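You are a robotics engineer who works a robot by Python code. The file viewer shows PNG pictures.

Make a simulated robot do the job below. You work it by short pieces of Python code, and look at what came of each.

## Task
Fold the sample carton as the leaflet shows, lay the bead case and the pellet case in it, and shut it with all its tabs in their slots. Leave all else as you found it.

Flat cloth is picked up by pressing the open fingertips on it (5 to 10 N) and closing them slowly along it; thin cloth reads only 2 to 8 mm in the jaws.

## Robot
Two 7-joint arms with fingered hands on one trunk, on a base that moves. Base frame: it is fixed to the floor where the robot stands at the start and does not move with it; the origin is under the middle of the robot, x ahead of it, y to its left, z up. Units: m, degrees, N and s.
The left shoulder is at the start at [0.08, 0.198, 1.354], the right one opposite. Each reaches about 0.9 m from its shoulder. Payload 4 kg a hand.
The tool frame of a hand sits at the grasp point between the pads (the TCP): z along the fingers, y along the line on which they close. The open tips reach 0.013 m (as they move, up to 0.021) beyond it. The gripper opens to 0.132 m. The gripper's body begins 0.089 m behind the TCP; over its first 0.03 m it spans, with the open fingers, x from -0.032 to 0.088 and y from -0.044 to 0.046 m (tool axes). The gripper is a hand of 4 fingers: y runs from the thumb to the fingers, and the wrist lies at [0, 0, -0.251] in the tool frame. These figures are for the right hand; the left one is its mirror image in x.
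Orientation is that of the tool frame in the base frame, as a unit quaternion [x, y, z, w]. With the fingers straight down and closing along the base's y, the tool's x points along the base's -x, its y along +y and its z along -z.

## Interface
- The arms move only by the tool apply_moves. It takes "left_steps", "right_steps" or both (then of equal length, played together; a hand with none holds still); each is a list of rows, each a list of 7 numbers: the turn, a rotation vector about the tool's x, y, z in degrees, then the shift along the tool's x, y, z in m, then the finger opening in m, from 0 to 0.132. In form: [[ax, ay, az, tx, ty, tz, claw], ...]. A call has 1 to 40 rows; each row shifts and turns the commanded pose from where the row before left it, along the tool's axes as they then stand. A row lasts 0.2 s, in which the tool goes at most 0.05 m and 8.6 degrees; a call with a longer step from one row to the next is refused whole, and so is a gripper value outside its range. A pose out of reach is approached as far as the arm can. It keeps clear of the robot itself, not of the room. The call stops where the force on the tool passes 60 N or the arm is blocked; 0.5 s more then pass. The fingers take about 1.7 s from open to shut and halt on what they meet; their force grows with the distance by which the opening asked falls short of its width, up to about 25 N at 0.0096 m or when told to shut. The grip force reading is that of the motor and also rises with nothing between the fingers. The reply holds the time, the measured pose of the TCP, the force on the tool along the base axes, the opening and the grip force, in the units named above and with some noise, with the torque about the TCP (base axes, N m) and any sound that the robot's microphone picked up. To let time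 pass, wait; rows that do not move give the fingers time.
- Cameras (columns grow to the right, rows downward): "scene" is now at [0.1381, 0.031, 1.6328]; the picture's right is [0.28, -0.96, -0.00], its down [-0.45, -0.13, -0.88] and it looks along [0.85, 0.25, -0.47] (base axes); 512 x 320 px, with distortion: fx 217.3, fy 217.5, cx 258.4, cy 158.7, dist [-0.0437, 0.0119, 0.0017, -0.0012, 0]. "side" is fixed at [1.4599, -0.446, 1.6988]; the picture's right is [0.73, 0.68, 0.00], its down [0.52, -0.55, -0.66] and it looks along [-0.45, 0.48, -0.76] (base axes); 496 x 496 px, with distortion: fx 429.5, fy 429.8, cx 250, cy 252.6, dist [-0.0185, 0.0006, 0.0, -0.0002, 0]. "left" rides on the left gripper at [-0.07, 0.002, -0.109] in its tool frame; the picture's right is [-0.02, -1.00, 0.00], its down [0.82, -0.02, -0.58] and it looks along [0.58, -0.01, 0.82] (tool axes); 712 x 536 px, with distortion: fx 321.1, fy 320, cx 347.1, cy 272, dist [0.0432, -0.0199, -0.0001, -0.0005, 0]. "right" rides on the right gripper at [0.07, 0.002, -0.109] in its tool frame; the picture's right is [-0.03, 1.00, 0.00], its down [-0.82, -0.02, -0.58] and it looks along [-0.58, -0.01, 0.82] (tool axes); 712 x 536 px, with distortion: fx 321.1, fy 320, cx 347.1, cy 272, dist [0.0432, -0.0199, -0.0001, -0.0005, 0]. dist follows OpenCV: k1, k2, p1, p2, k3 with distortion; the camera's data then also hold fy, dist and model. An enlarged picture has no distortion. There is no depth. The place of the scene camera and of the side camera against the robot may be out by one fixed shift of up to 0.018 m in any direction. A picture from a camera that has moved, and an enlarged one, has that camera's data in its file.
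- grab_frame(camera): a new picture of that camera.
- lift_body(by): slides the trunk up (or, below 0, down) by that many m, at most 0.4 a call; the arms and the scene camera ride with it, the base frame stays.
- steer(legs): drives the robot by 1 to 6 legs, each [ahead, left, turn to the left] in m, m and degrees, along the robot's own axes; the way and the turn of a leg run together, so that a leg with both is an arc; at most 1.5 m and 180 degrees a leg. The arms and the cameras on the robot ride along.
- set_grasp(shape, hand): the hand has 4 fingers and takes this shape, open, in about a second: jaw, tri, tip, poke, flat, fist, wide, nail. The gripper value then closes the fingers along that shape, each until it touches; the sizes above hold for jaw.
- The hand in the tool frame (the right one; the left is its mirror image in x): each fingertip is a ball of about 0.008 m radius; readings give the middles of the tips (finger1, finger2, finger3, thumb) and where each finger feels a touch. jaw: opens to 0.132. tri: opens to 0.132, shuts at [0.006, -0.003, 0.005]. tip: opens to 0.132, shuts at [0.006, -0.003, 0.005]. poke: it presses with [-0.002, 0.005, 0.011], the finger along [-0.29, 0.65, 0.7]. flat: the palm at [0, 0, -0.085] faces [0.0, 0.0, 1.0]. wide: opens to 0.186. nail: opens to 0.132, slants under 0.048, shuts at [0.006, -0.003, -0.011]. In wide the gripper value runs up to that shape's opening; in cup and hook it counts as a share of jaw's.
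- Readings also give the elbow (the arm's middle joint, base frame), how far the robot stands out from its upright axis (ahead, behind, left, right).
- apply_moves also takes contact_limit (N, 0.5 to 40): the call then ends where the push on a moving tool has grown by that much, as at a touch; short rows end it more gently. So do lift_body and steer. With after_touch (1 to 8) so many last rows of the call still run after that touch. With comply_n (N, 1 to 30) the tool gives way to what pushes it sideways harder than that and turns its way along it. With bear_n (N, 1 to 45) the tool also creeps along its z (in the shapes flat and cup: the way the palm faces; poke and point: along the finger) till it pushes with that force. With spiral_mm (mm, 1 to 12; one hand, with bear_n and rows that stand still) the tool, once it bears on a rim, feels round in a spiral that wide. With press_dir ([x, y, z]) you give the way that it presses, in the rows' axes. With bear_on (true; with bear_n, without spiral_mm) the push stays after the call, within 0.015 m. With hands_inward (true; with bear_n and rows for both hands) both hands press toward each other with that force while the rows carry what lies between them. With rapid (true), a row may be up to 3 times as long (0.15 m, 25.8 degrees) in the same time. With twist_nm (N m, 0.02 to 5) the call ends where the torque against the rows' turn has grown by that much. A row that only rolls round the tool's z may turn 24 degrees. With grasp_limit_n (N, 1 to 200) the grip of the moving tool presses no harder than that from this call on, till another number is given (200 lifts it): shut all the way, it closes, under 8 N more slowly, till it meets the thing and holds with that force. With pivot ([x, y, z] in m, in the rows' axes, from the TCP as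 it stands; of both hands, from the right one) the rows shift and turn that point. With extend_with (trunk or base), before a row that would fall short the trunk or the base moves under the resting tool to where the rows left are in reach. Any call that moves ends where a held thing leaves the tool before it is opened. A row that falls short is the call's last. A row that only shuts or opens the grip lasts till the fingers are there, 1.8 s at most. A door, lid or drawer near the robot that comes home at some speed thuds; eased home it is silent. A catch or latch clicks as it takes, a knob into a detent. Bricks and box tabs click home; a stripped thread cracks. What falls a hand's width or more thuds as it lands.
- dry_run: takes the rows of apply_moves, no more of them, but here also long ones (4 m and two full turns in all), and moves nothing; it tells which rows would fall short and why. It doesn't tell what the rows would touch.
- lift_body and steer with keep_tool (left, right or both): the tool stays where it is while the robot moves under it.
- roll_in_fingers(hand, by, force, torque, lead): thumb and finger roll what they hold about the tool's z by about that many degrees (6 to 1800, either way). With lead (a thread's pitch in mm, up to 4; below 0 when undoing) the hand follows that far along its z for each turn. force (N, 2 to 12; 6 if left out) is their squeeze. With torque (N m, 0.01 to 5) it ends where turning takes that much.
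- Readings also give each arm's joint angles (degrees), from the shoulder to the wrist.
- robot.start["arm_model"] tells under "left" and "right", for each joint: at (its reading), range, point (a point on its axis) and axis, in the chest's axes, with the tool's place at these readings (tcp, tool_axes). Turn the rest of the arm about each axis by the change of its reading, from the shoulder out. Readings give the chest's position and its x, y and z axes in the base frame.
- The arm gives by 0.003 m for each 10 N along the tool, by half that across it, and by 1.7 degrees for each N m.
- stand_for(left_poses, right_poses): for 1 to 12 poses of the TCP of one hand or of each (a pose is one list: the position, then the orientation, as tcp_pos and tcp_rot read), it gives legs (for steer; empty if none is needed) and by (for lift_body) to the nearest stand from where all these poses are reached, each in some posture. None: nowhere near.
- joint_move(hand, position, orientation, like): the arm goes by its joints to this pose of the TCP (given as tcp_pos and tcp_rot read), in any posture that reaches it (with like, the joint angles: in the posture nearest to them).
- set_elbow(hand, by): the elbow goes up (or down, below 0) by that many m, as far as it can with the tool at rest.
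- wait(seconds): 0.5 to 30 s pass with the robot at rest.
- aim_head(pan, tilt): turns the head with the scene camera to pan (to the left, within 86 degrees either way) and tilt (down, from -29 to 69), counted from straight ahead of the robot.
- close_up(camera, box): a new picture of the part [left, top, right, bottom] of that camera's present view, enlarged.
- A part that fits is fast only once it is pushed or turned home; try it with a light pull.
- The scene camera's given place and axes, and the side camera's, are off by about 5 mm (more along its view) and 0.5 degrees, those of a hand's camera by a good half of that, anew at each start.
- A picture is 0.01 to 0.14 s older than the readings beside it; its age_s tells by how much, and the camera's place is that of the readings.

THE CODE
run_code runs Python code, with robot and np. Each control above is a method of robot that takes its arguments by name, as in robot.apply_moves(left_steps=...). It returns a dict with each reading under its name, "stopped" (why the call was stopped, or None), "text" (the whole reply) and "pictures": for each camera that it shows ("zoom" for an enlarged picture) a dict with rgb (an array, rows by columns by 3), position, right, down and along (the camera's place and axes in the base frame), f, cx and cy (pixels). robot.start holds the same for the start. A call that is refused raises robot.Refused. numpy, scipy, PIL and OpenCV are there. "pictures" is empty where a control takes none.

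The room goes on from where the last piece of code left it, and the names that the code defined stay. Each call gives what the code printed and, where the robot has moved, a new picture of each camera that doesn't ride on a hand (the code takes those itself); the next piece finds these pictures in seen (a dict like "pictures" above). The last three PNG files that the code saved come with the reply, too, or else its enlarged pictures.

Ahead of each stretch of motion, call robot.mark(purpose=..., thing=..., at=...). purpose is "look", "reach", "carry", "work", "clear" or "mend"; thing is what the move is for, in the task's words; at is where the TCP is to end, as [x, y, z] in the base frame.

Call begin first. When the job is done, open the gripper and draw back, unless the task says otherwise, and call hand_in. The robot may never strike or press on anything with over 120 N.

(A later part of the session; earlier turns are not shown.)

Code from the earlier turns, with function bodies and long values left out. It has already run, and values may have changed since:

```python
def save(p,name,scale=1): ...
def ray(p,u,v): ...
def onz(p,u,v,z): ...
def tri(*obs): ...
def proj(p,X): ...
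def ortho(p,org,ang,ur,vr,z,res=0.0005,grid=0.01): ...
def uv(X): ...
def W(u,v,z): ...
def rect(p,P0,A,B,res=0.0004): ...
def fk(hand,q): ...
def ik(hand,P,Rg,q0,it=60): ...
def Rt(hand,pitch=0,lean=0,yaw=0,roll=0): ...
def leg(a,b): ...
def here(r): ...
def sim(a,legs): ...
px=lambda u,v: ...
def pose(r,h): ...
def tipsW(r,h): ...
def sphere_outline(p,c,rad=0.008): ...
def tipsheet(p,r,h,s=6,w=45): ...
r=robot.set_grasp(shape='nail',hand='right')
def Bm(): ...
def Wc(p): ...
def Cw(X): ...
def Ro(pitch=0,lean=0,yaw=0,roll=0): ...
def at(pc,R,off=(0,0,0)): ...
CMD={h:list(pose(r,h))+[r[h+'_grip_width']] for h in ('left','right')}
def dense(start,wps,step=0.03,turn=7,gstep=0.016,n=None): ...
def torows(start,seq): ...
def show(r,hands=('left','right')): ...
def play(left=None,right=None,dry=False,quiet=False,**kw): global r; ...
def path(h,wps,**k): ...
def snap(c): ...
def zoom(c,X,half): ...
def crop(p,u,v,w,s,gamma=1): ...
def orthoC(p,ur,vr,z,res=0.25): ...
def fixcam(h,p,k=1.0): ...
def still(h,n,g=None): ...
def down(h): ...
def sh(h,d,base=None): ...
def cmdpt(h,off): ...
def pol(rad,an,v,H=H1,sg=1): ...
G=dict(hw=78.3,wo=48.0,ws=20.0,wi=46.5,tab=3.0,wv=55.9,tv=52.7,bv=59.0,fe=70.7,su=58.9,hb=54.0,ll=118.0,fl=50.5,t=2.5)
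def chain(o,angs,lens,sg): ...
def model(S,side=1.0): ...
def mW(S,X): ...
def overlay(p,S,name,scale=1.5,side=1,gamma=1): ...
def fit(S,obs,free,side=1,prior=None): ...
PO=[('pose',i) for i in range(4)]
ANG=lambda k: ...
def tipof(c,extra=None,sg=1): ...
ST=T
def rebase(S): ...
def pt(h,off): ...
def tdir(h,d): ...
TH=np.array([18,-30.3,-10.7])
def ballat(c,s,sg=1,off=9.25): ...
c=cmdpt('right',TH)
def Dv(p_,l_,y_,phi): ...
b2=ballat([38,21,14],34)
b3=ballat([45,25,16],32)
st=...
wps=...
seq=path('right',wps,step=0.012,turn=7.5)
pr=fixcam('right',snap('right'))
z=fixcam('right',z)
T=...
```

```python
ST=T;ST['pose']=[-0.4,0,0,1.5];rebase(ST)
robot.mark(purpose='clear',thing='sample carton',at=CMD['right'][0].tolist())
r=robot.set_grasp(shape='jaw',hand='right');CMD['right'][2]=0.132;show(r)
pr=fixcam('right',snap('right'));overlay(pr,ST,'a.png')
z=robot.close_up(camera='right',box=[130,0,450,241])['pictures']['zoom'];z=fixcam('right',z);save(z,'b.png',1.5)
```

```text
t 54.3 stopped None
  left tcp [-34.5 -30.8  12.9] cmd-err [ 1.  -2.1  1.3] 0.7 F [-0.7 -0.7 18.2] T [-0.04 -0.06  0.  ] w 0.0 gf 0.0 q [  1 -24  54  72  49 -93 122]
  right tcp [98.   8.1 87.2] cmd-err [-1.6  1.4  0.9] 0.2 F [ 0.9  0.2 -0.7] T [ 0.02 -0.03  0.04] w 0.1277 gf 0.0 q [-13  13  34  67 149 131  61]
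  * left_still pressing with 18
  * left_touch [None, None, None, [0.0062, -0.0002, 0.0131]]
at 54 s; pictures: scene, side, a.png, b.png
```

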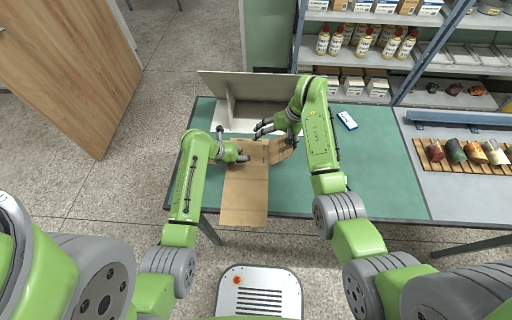

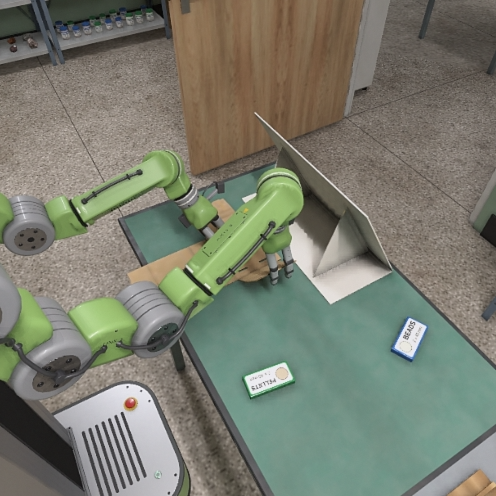

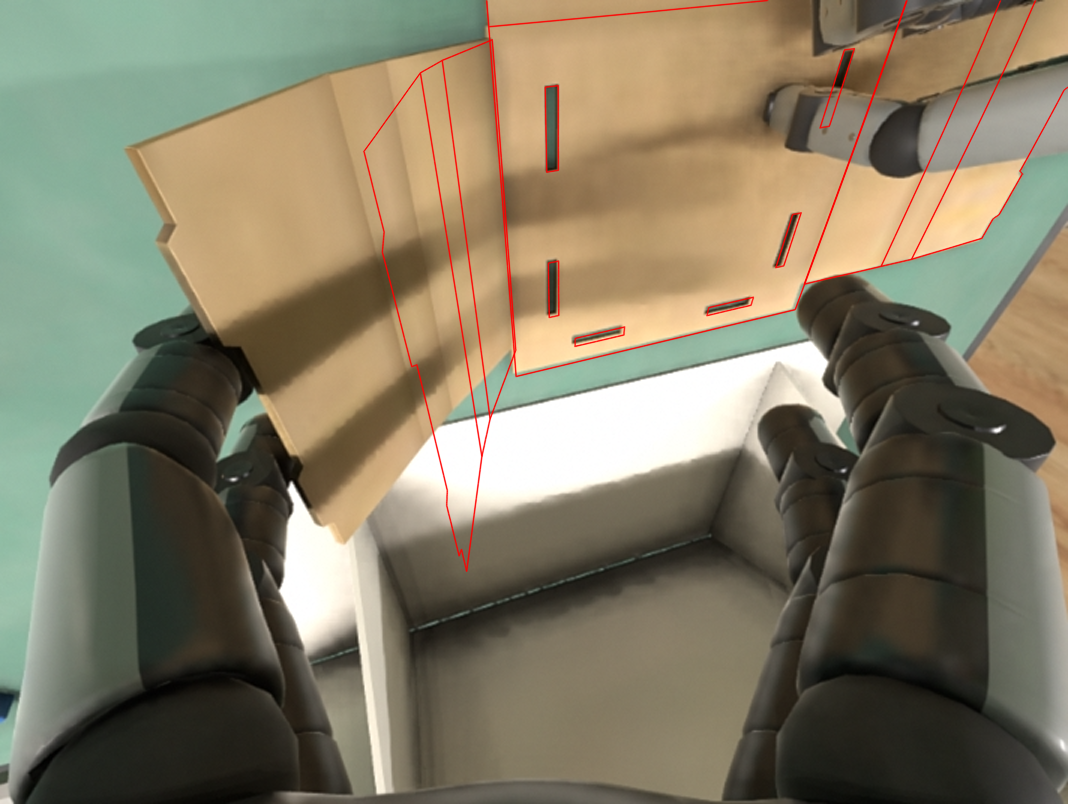

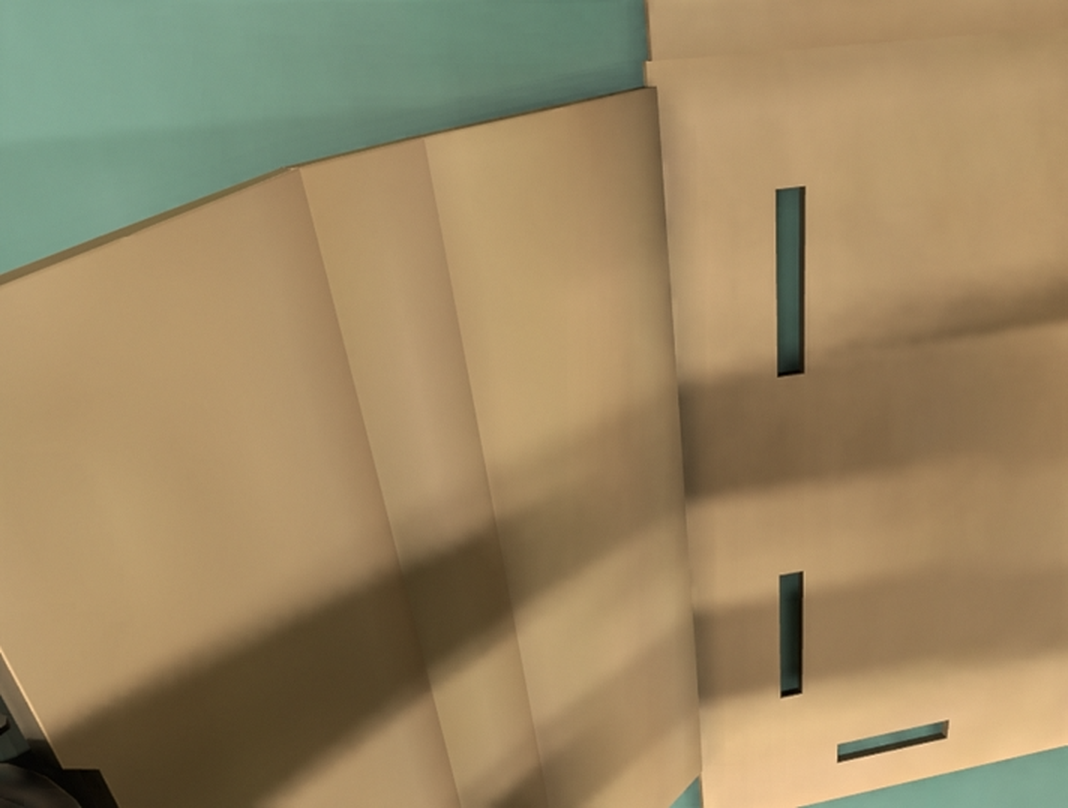

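```python
ST['R']=[42,0,0]
T=fit(ST,[(z,1.5,{'R3b':(301,170),'R2b':(424,140),'R1b':(656,88),'Rsi1b':(805,186),'Rso1b':(777,189),'Rsi2b':(804,373),'Rso2b':(778,377),'Rsi2f':(803,571),'Rso1f':(781,697),'B1r':(646,62)}),(pr,1.5,{'R4f':(346,543),'R4b':(138,147),'Rto0b':(176,225),'Fr':(512,374),'Fl':(791,314)})],PO+ANG('R'))
overlay(pr,T,'a.png');print(np.round(Cw(tipsW(r,'right')),1))
zz=zoom('side',Wc((160,0,65)),42);save(zz,'b.png',2)
```

```text
{'R': [42.8, 5.2, 2.0], 'L': [0, 0, 0], 'B': [0, 0, 0], 'pose': [-0.1, -0.1, -0.7, 0.2]} res [ 0.  -1.2  0.2 -0.7 -0.6  1.  -2.1  1.4 -2.5  1.7 -0.5 -0.1 -0.5 -0.1  1.1  1.9  2.2  2.   1.5 -0.5  0.1  0.2  0.2  0.5  0.1 -3.6  2.5  0.8  2.4 -4.1]
[[ 26.2  -8.  102.9]
 [ 28.7  28.9 106.9]
 [167.1  24.6  61.5]
 [164.4 -11.9  56.9]]
at 54 s; pictures: a.png, b.png
```

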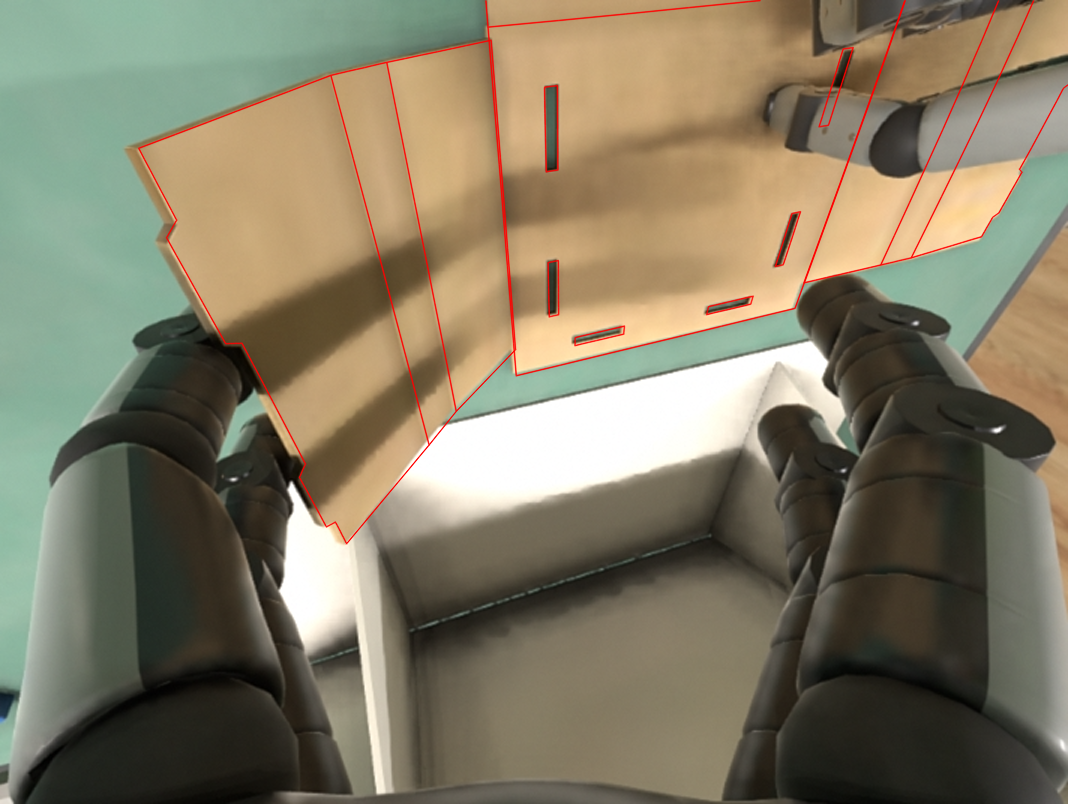

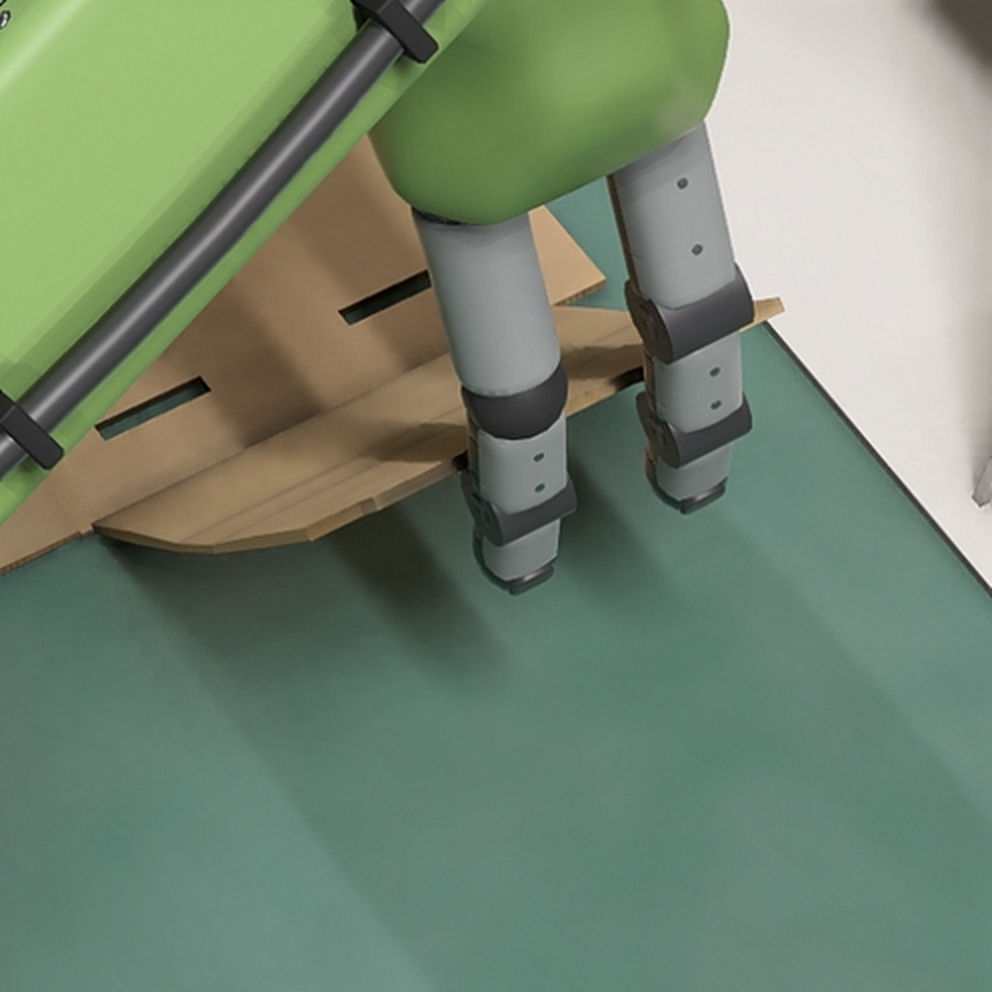

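```python
ST=T
NO=np.array([0,0,9.3])
def tipC(c,sg=1,extra=None): return np.array([sg*G['hw'],1.25])+tipof(c,extra,sg)
tp=tipC(ST['R']);print(tp)
Rn=Ro(pitch=0,lean=22)
d=np.array([np.cos(np.radians(62)),np.sin(np.radians(62))])
q=tp+12*d
w1=(*at((q[0]+5,0,q[1]+6),Rn,NO),0.02);w2=(*at((q[0],0,q[1]),Rn,NO),0.0)
seq=path('right',[w1,w2],gstep=0.015)
robot.mark(purpose='reach',thing='sample carton',at=seq[-1][0].tolist())
play(right=seq+[seq[-1]]*2)
print(r['right_fingertips'],pt('right',NO))
pr=fixcam('right',snap('right'));overlay(pr,ST,'a.png')
z=zoom('right',pose(r,'right')[0]+pose(r,'right')[1]@np.array([0,0,0.012]),100);save(z,'b.png',1.5)
zz=zoom('side',Wc((160,0,90)),42);save(zz,'c.png',2)
```

```text
[158.7095  86.6598]
t 57.0 stopped None
  right tcp [167.2   0.9 106.7] cmd-err [-0.6  0.9  0.8] 0.3 F [-0.2  0.1 -0.2] T [-0.01  0.02  0.  ] w 0.0017 gf 0.0 q [ -2  14  40  60 145 146  41]
  * left_mean force [-0.84, -1.03, 17.93]
  * left_still pressing with 18
  * left_touch [None, None, None, [0.0055, -0.0001, 0.0121]]
  * right_mean force [-0.21, 0.18, 0.07]
  * right joints allow a turn about the tool's z of [140.0, -220.0]
[[0.0172, 0.0096, 0.005], [-0.0184, 0.0087, 0.0054], [-0.0185, -0.0079, 0.0058], [0.0189, -0.0089, 0.005]] [163.7479   0.9217  98.0606]
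at 57 s; pictures: scene, side, a.png, b.png, c.png
```

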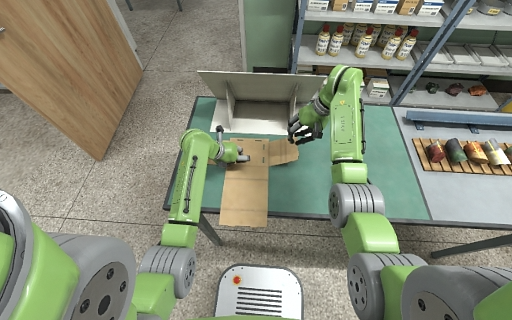

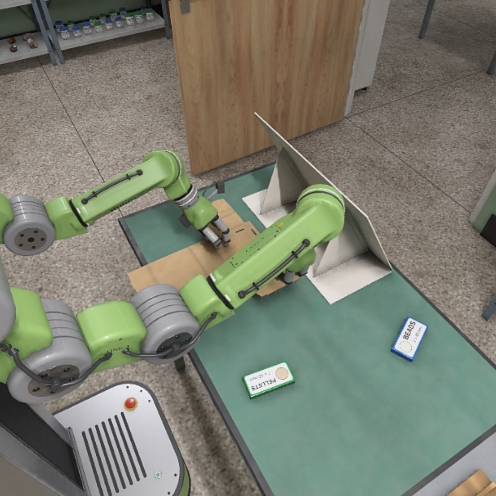

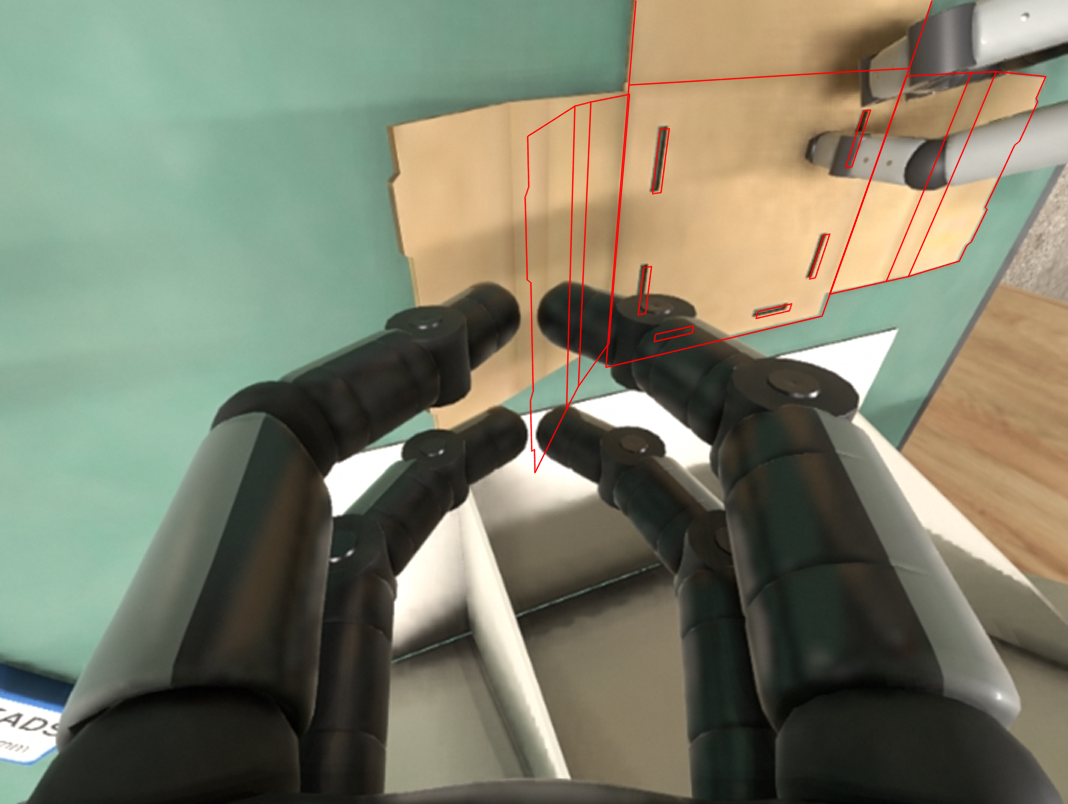

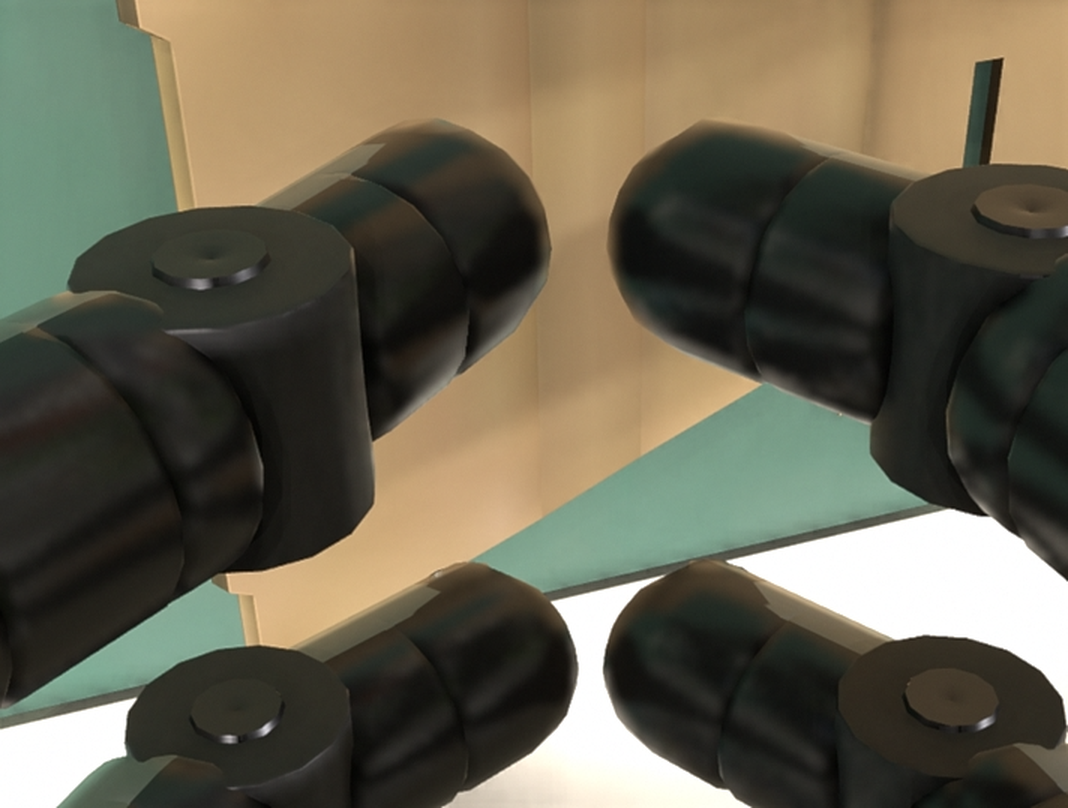

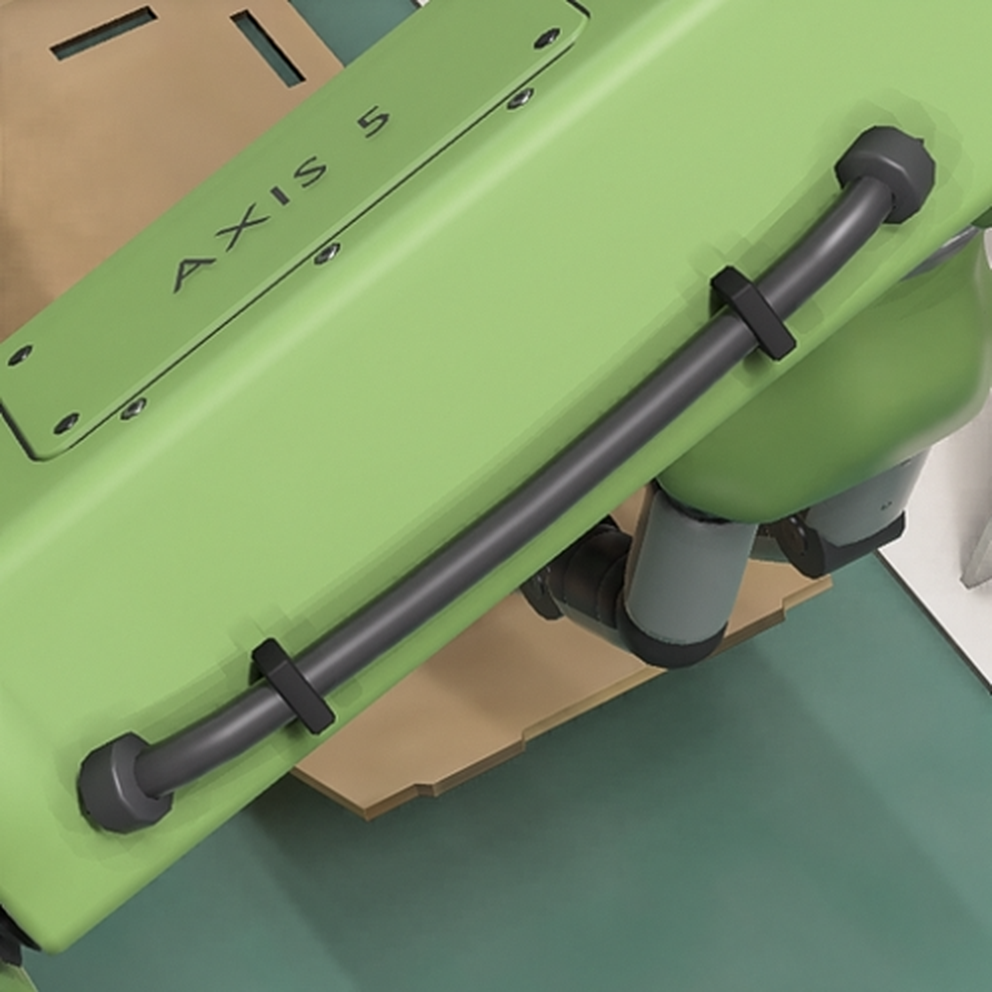

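```python
ST['R']=[28,0,0]
pr=fixcam('right',snap('right'))
z=robot.close_up(camera='right',box=[230,30,490,226])['pictures']['zoom'];z=fixcam('right',z);save(z,'b.png',1.5)
T=fit(ST,[(pr,1.5,{'R4b':(393,127),'Rtob':(395,181),'Rtib':(404,253),'R4f':(440,429),'R1b':(626,93),'R3b':(513,102),'Rsi1b':(667,127),'Rso2b':(651,191),'Fl':(821,317)})],PO+ANG('R'),prior=np.array([2,2,2,1,100,4,4]))
overlay(pr,T,'a.png');print(tipC(T['R']))
```

```text
{'R': [25.6, -0.5, -0.8], 'L': [0, 0, 0], 'B': [0, 0, 0], 'pose': [-0.8, -0.0, -2.8, -0.1]} res [ 0.2  0.2 -1.6 -1.2  0.6 -0.7  0.8  1.6  1.3 -0.1 -0.2  1.   0.3  0.2 -0.   0.5 -1.3 -1.4]
[184.8044  50.864 ]
at 57 s; pictures: b.png, a.png
```

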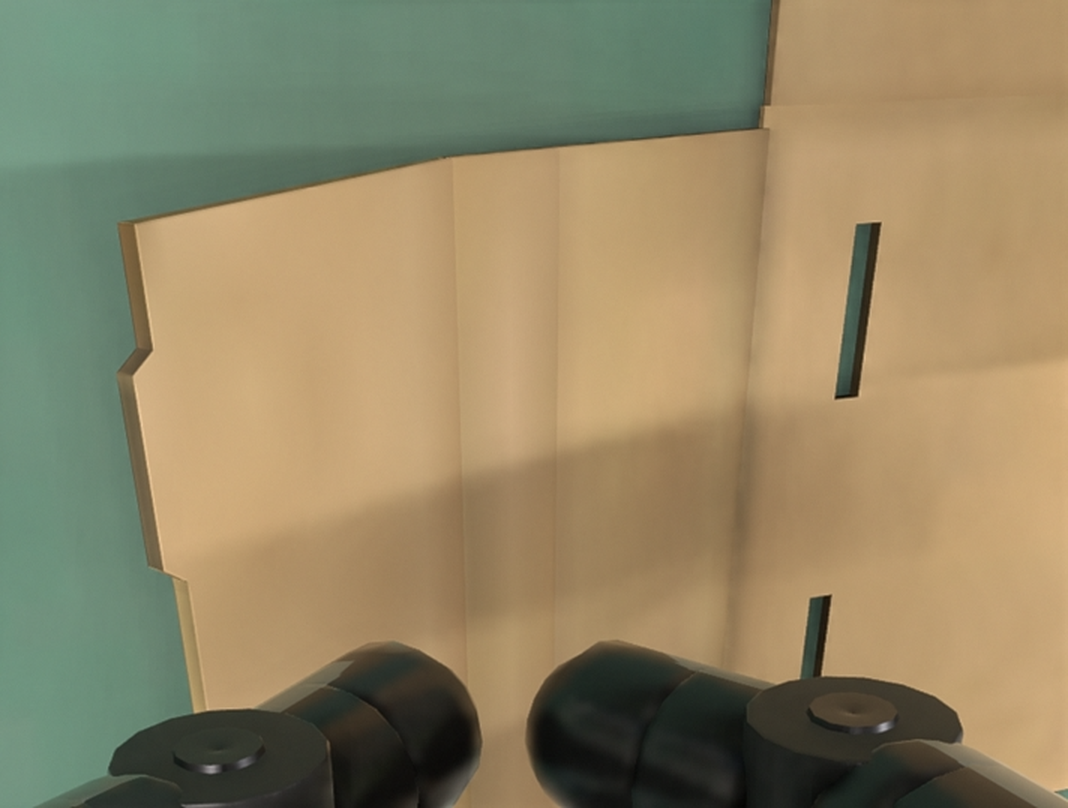

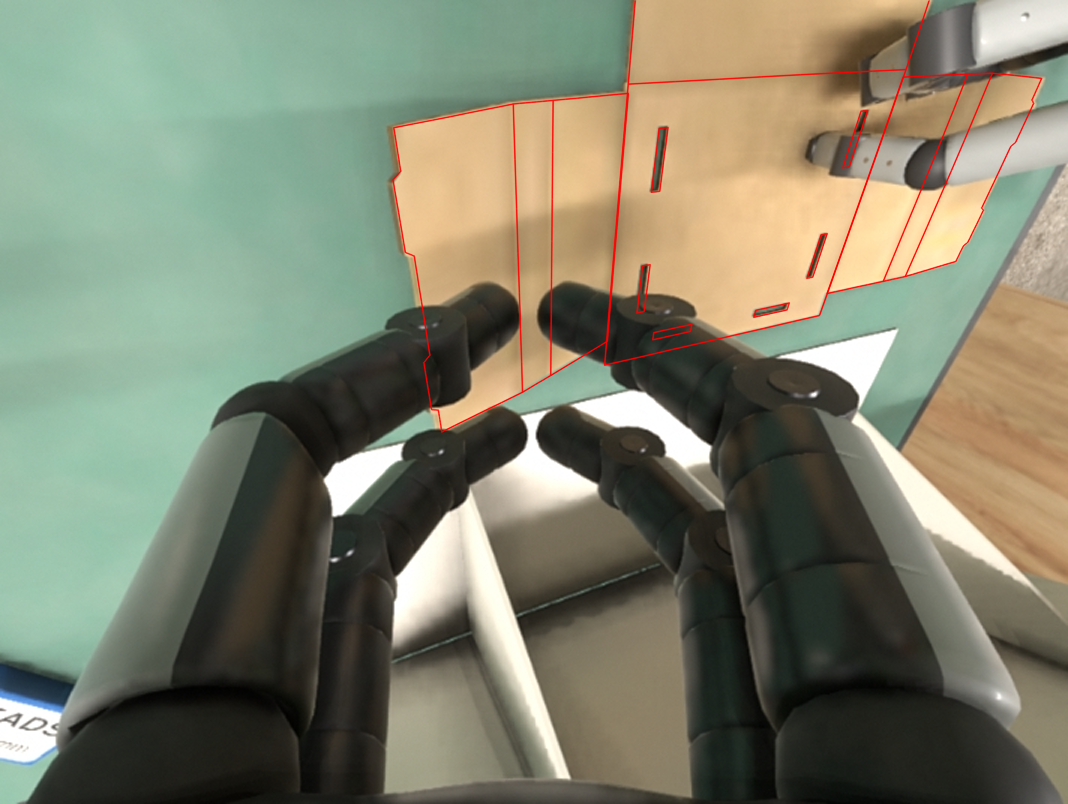

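```python
ST=T;ST['R']=[25.3,0,0]
tp=tipC(ST['R'])+np.array([-0.6,-2.0]);print(tp)
d=np.array([np.cos(np.radians(25)),np.sin(np.radians(25))]);nrm=np.array([-d[1],d[0]])
Rn=Ro(lean=38)
q=tp+4*d+1.0*nrm
w1=(*at((q[0]+9,0,q[1]+16),Ro(lean=35),NO),0.0);w2=(*at((q[0],0,q[1]),Rn,NO),0.0)
seq=path('right',[w1,w2],step=0.012,turn=6)
robot.mark(purpose='reach',thing='sample carton',at=seq[-1][0].tolist())
play(right=seq)
print(pt('right',NO),q)
pr=fixcam('right',snap('right'));overlay(pr,ST,'a.png')
z=zoom('right',pose(r,'right')[0]+pose(r,'right')[1]@np.array([0,0,0.012]),100);save(z,'b.png',1.5)
```

```text
[183.9297  49.4645]
t 59.5 stopped None
  right tcp [196.1   0.1  65.8] cmd-err [3.3 0.1 6.4] 1.1 F [-0.3 -0.7 -0.7] T [-0.01  0.02 -0.03] w 0.0 gf 25.0 q [  8  23  14  69 165 140  38]
  * left_still pressing with 18
  * left_touch [None, None, None, [0.0055, -0.0003, 0.0112]]
  * right hand out of reach, approached as far as the arm can row 6 (row 6: joint 5 at its end (1 is at the shoulder); short by 0.007 m and 1.0 degrees)
  * right joints allow a turn about the tool's z of [130.0, -210.0]
[190.5362   0.0739  58.3656] [187.1323  52.0613]
at 59 s; pictures: scene, side, a.png, b.png
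```

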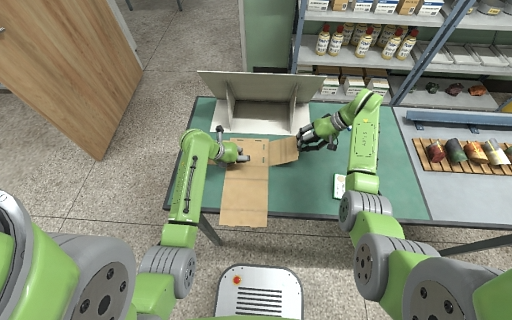

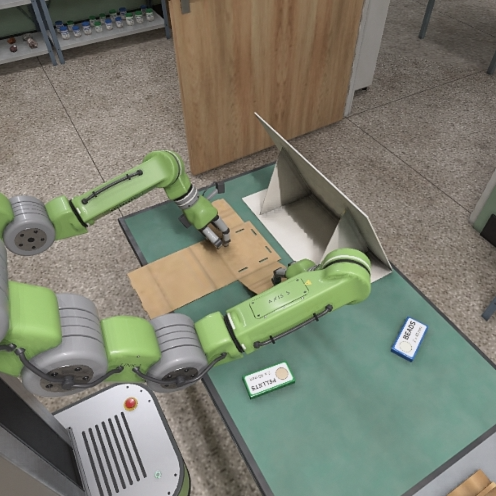

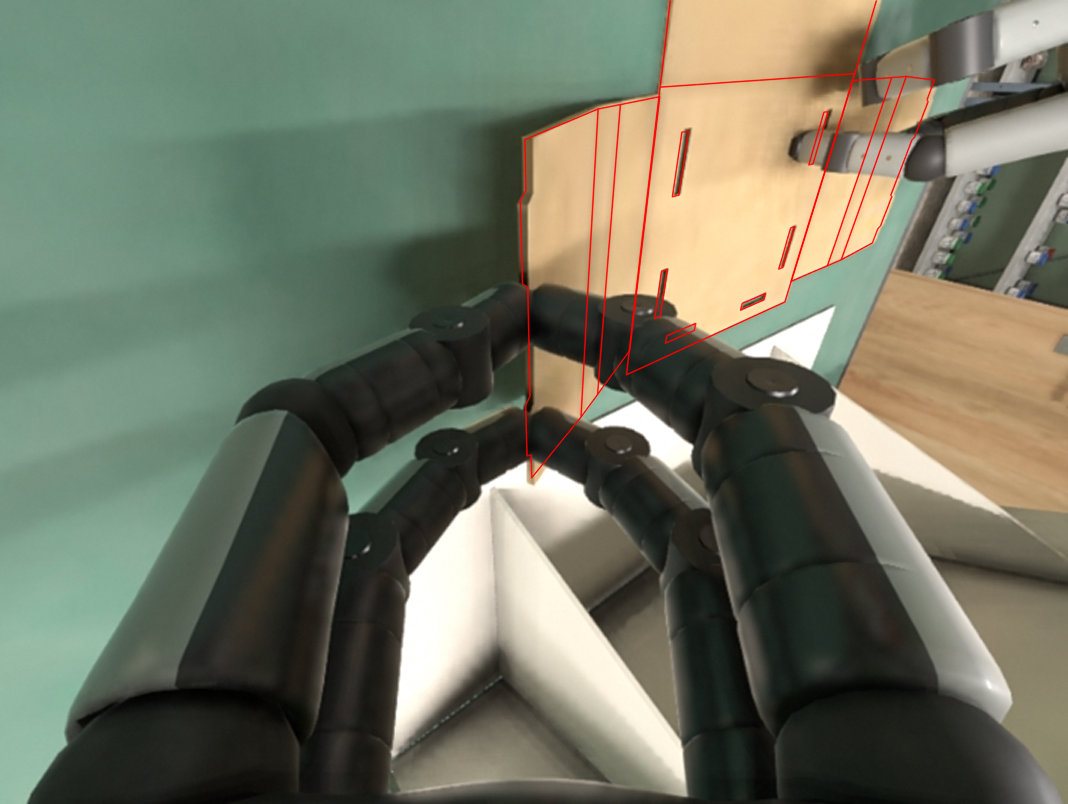

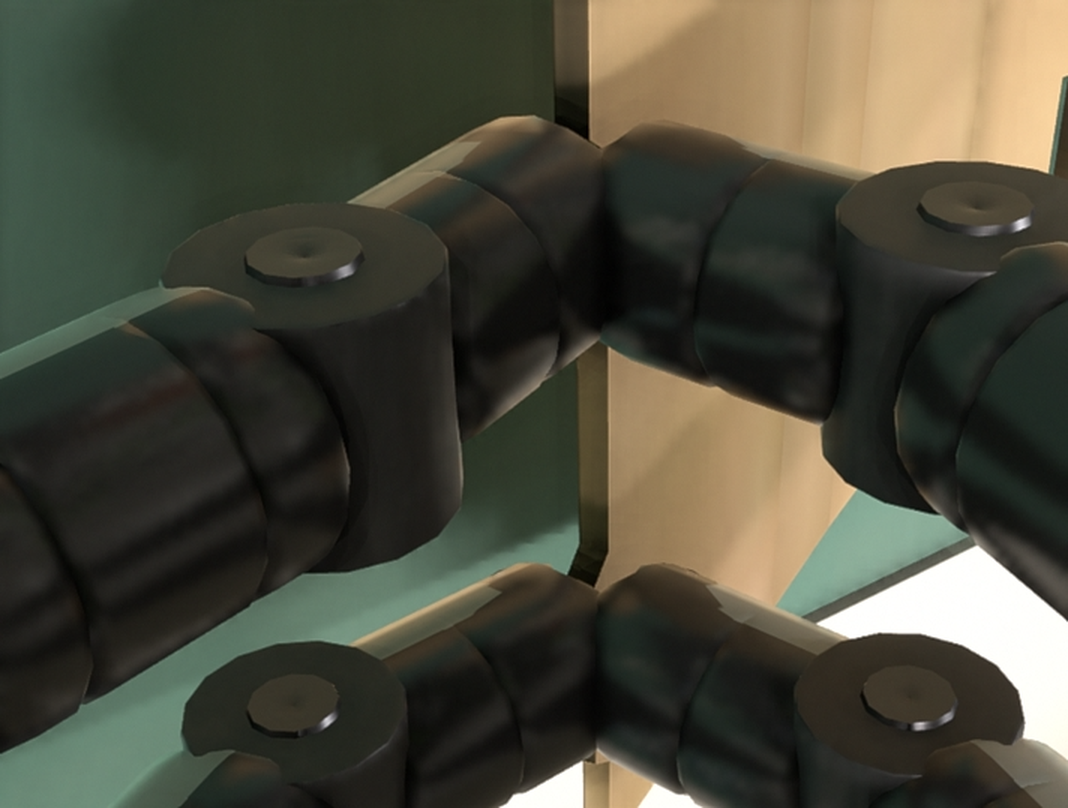

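```python
import re
def cmdcheck(h):
    d=robot.dry_run(**{h+'_steps':[[0,0,0,0,0,0,CMD[h][2]]]})
    k=[k for k in d if 'fingertips at' in k][0];F=np.array(d[k]);loc=np.array(r[h+'_fingertips'])
    return Cw((F-loc@CMD[h][1].T).mean(0))
print(cmdcheck('right'),Cw(CMD['right'][0]),Cw(pose(r,'right')[0]),r['right_fingertips'],r['chest position'],r['right_elbow'])
def chestpose(p,R):
    A=np.array(r['chest axes']).T
    if A[1,0]<0: A=A.T
    return A.T@(p-np.array(r['chest position'])),A.T@R
def myik(h,p,R,q0=None):
    pc,Rc=chestpose(p,R);q,e=ik(h,pc,Rc,r[h+'_joint angles'] if q0 is None else q0,120);return np.round(q).astype(int),round(e,4)
print(myik('right',*pose(r,'right')))
NO=np.array([0,0,10.5])
for ln in (38,34,30,26): print(ln,myik('right',*at((184,0,49.5),Ro(lean=ln),NO)))
```

```text
[195.3885   0.6322  65.1526] [192.858    0.      59.3898] [196.1236   0.0623  65.8   ] [[0.0176, 0.0049, 0.005], [-0.0185, 0.0053, 0.005], [-0.0186, -0.0046, 0.0045], [0.0188, -0.0039, 0.0041]] [0.8466, -0.4919, 1.3472] [1.1398, -0.3009, 1.0812]
(array([  8,  33,  -7,  82, 163, 143,  37]), np.float64(0.0005))
38 (array([  7,  34,  -9,  82, 163, 140,  39]), np.float64(0.0187))
34 (array([  6,  33,  -7,  83, 161, 141,  39]), np.float64(0.0004))
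30 (array([  4,  32,  -5,  83, 156, 143,  39]), np.float64(0.0003))
26 (array([  2,  19,  21,  68, 154, 140,  41]), np.float64(0.0002))
at 59 s; pictures: scene, side
```

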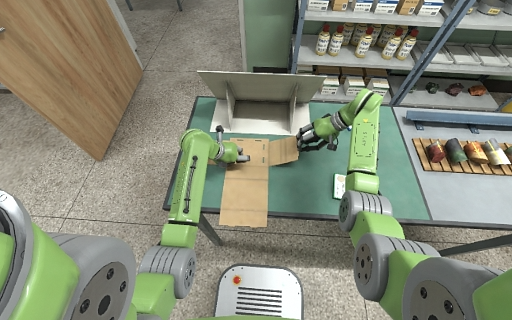

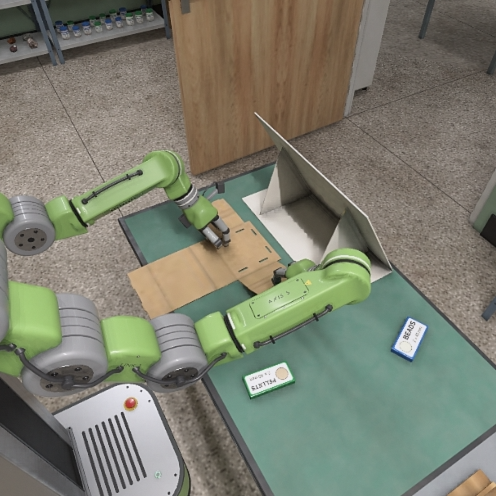

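```python
def sync(h):
    CMD[h][0],CMD[h][1]=pose(r,h)
sync('right');CMD['right'][0]=Wc((195.6,0.4,65.3))
Rn=Ro(lean=30)
q=np.array([184.2,49.8])+2.0*d+0.5*nrm
seq=path('right',[(*at((q[0],0,q[1]),Rn,NO),0.0)],n=3)
play(right=seq,dry=True)
play(right=seq,quiet=True)
play(right=still('right',5),bear_n=2,press_dir=tdir('right',(-d[0],0,-d[1])))
print(pt('right',NO),q)
pr=fixcam('right',snap('right'));overlay(pr,ST,'a.png')
z=zoom('right',pose(r,'right')[0]+pose(r,'right')[1]@np.array([0,0,0.012]),100);save(z,'b.png',1.5)
zz=zoom('scene',Wc((160,0,40)),43);save(zz,'c.png',2)
```

```text
3 rows: every row is in reach
right fingertips at the last pose, as now bent (base frame): [[1.11, 0.0, 0.922], [1.119, 0.035, 0.922], [1.127, 0.033, 0.918], [1.118, -0.003, 0.919]]
t 61.9 stopped None
  right tcp [190.6   1.5  61.5] cmd-err [0. 0. 0.] 0.4 F [1.8 0.5 0.9] T [-0.01 -0.03 -0.04] w 0.0 gf 5.0 q [  4  22  16  71 158 140  40]
  * left_mean force [-0.94, -0.01, 17.55]
  * left_still pressing with 18
  * left_touch [None, None, None, [0.0059, 0.0006, 0.0121]]
  * right_mean force [1.26, -0.68, 0.67]
  * right joints allow a turn about the tool's z of [130.0, -210.0]
[185.2661   1.5002  52.4349] [185.8013  51.0984]
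at 62 s; pictures: scene, side, a.png, b.png, c.png
```

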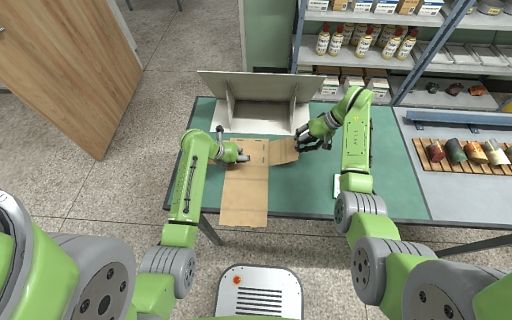

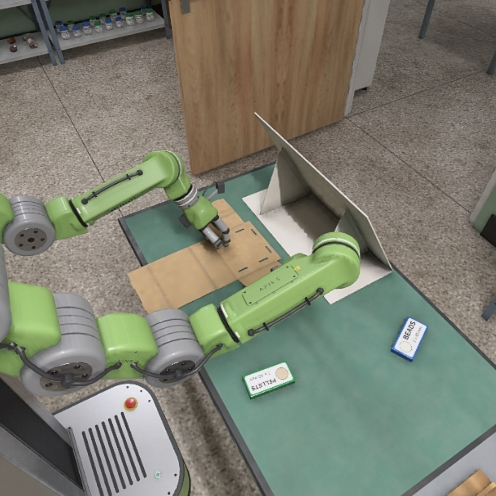

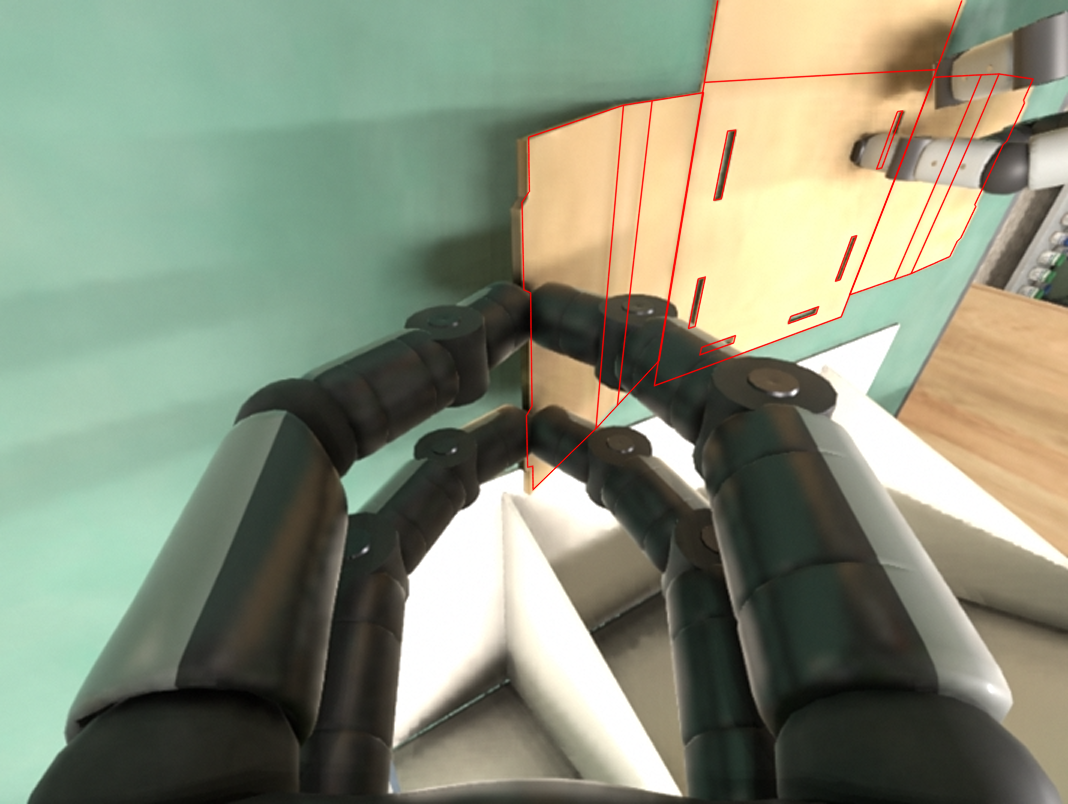

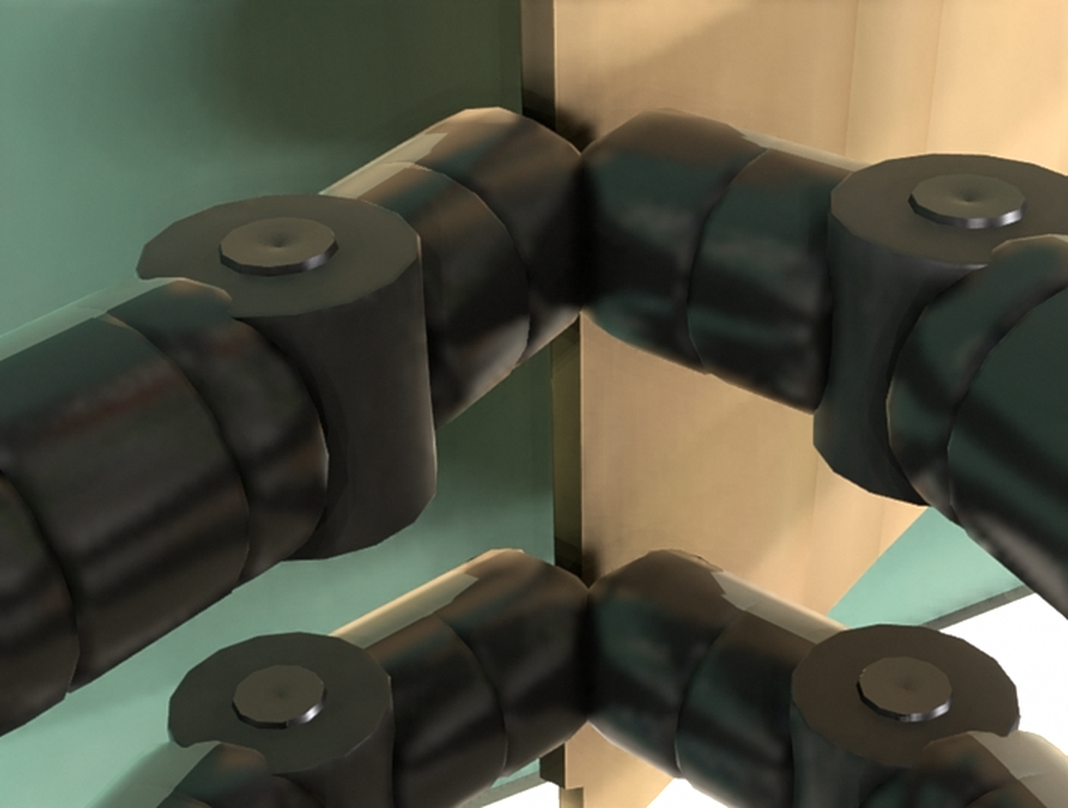

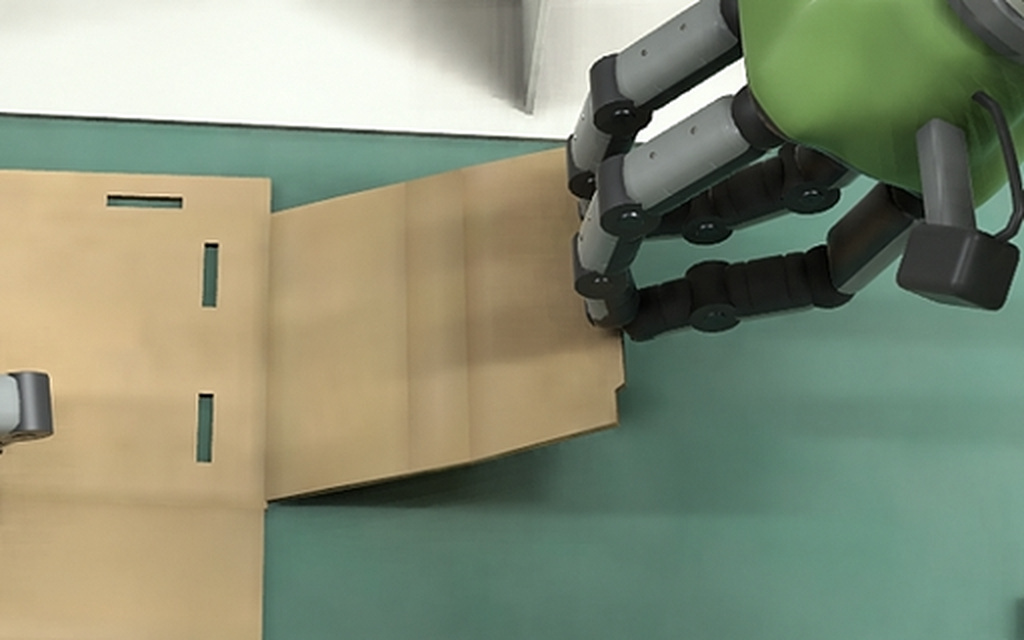

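```python
HC=np.array([G['hw'],1.25])
def polar(h,off,sg=1):
    c=pt(h,off);x,y=sg*c[0]-HC[0],c[2]-HC[1];return round(np.hypot(x,y),1),round(np.degrees(np.arctan2(y,x)),1),round(c[1],1)
def PP(rad,an,v=0,sg=1): return (sg*(HC[0]+rad*np.cos(np.radians(an))),v,HC[1]+rad*np.sin(np.radians(an)))
rad,an,v0=polar('right',NO);print(rad,an)
seq=[(*at(PP(rad-0.8*s,an+(50-an)*s,v0),Ro(lean=30-6*s),NO),0.0) for s in (0.06,0.16,0.3,0.47,0.65,0.83,1)]
robot.mark(purpose='work',thing='sample carton',at=seq[-1][0].tolist())
play(right=seq+[seq[-1]]*2,bear_n=2.5,press_dir=tdir('right',(-np.cos(0.6),0,-np.sin(0.6))))
print(polar('right',NO))
pr=fixcam('right',snap('right'));ST['R']=[42,8,6];overlay(pr,ST,'a.png')
zz=zoom('scene',Wc((130,0,50)),43);save(zz,'c.png',2)
```

```text
118.6 25.6
t 64.2 stopped None
  right tcp [158.2   0.7 100.8] cmd-err [0. 0. 0.] 0.2 F [0.8 0.  0.6] T [ 0.03 -0.06  0.01] w 0.0 gf 17.5 q [ -2  21  23  73 144 150  39]
  * left_mean force [-1.35, -0.74, 18.46]
  * left_still pressing with 18
  * left_touch [None, None, None, [0.0069, -0.0002, 0.0117]]
  * right_mean force [1.38, -0.03, 0.87]
  * right joints allow a turn about the tool's z of [130.0, -220.0]
(np.float64(117.5), np.float64(50.0), np.float64(0.7))
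at 64 s; pictures: scene, side, a.png, c.png
```

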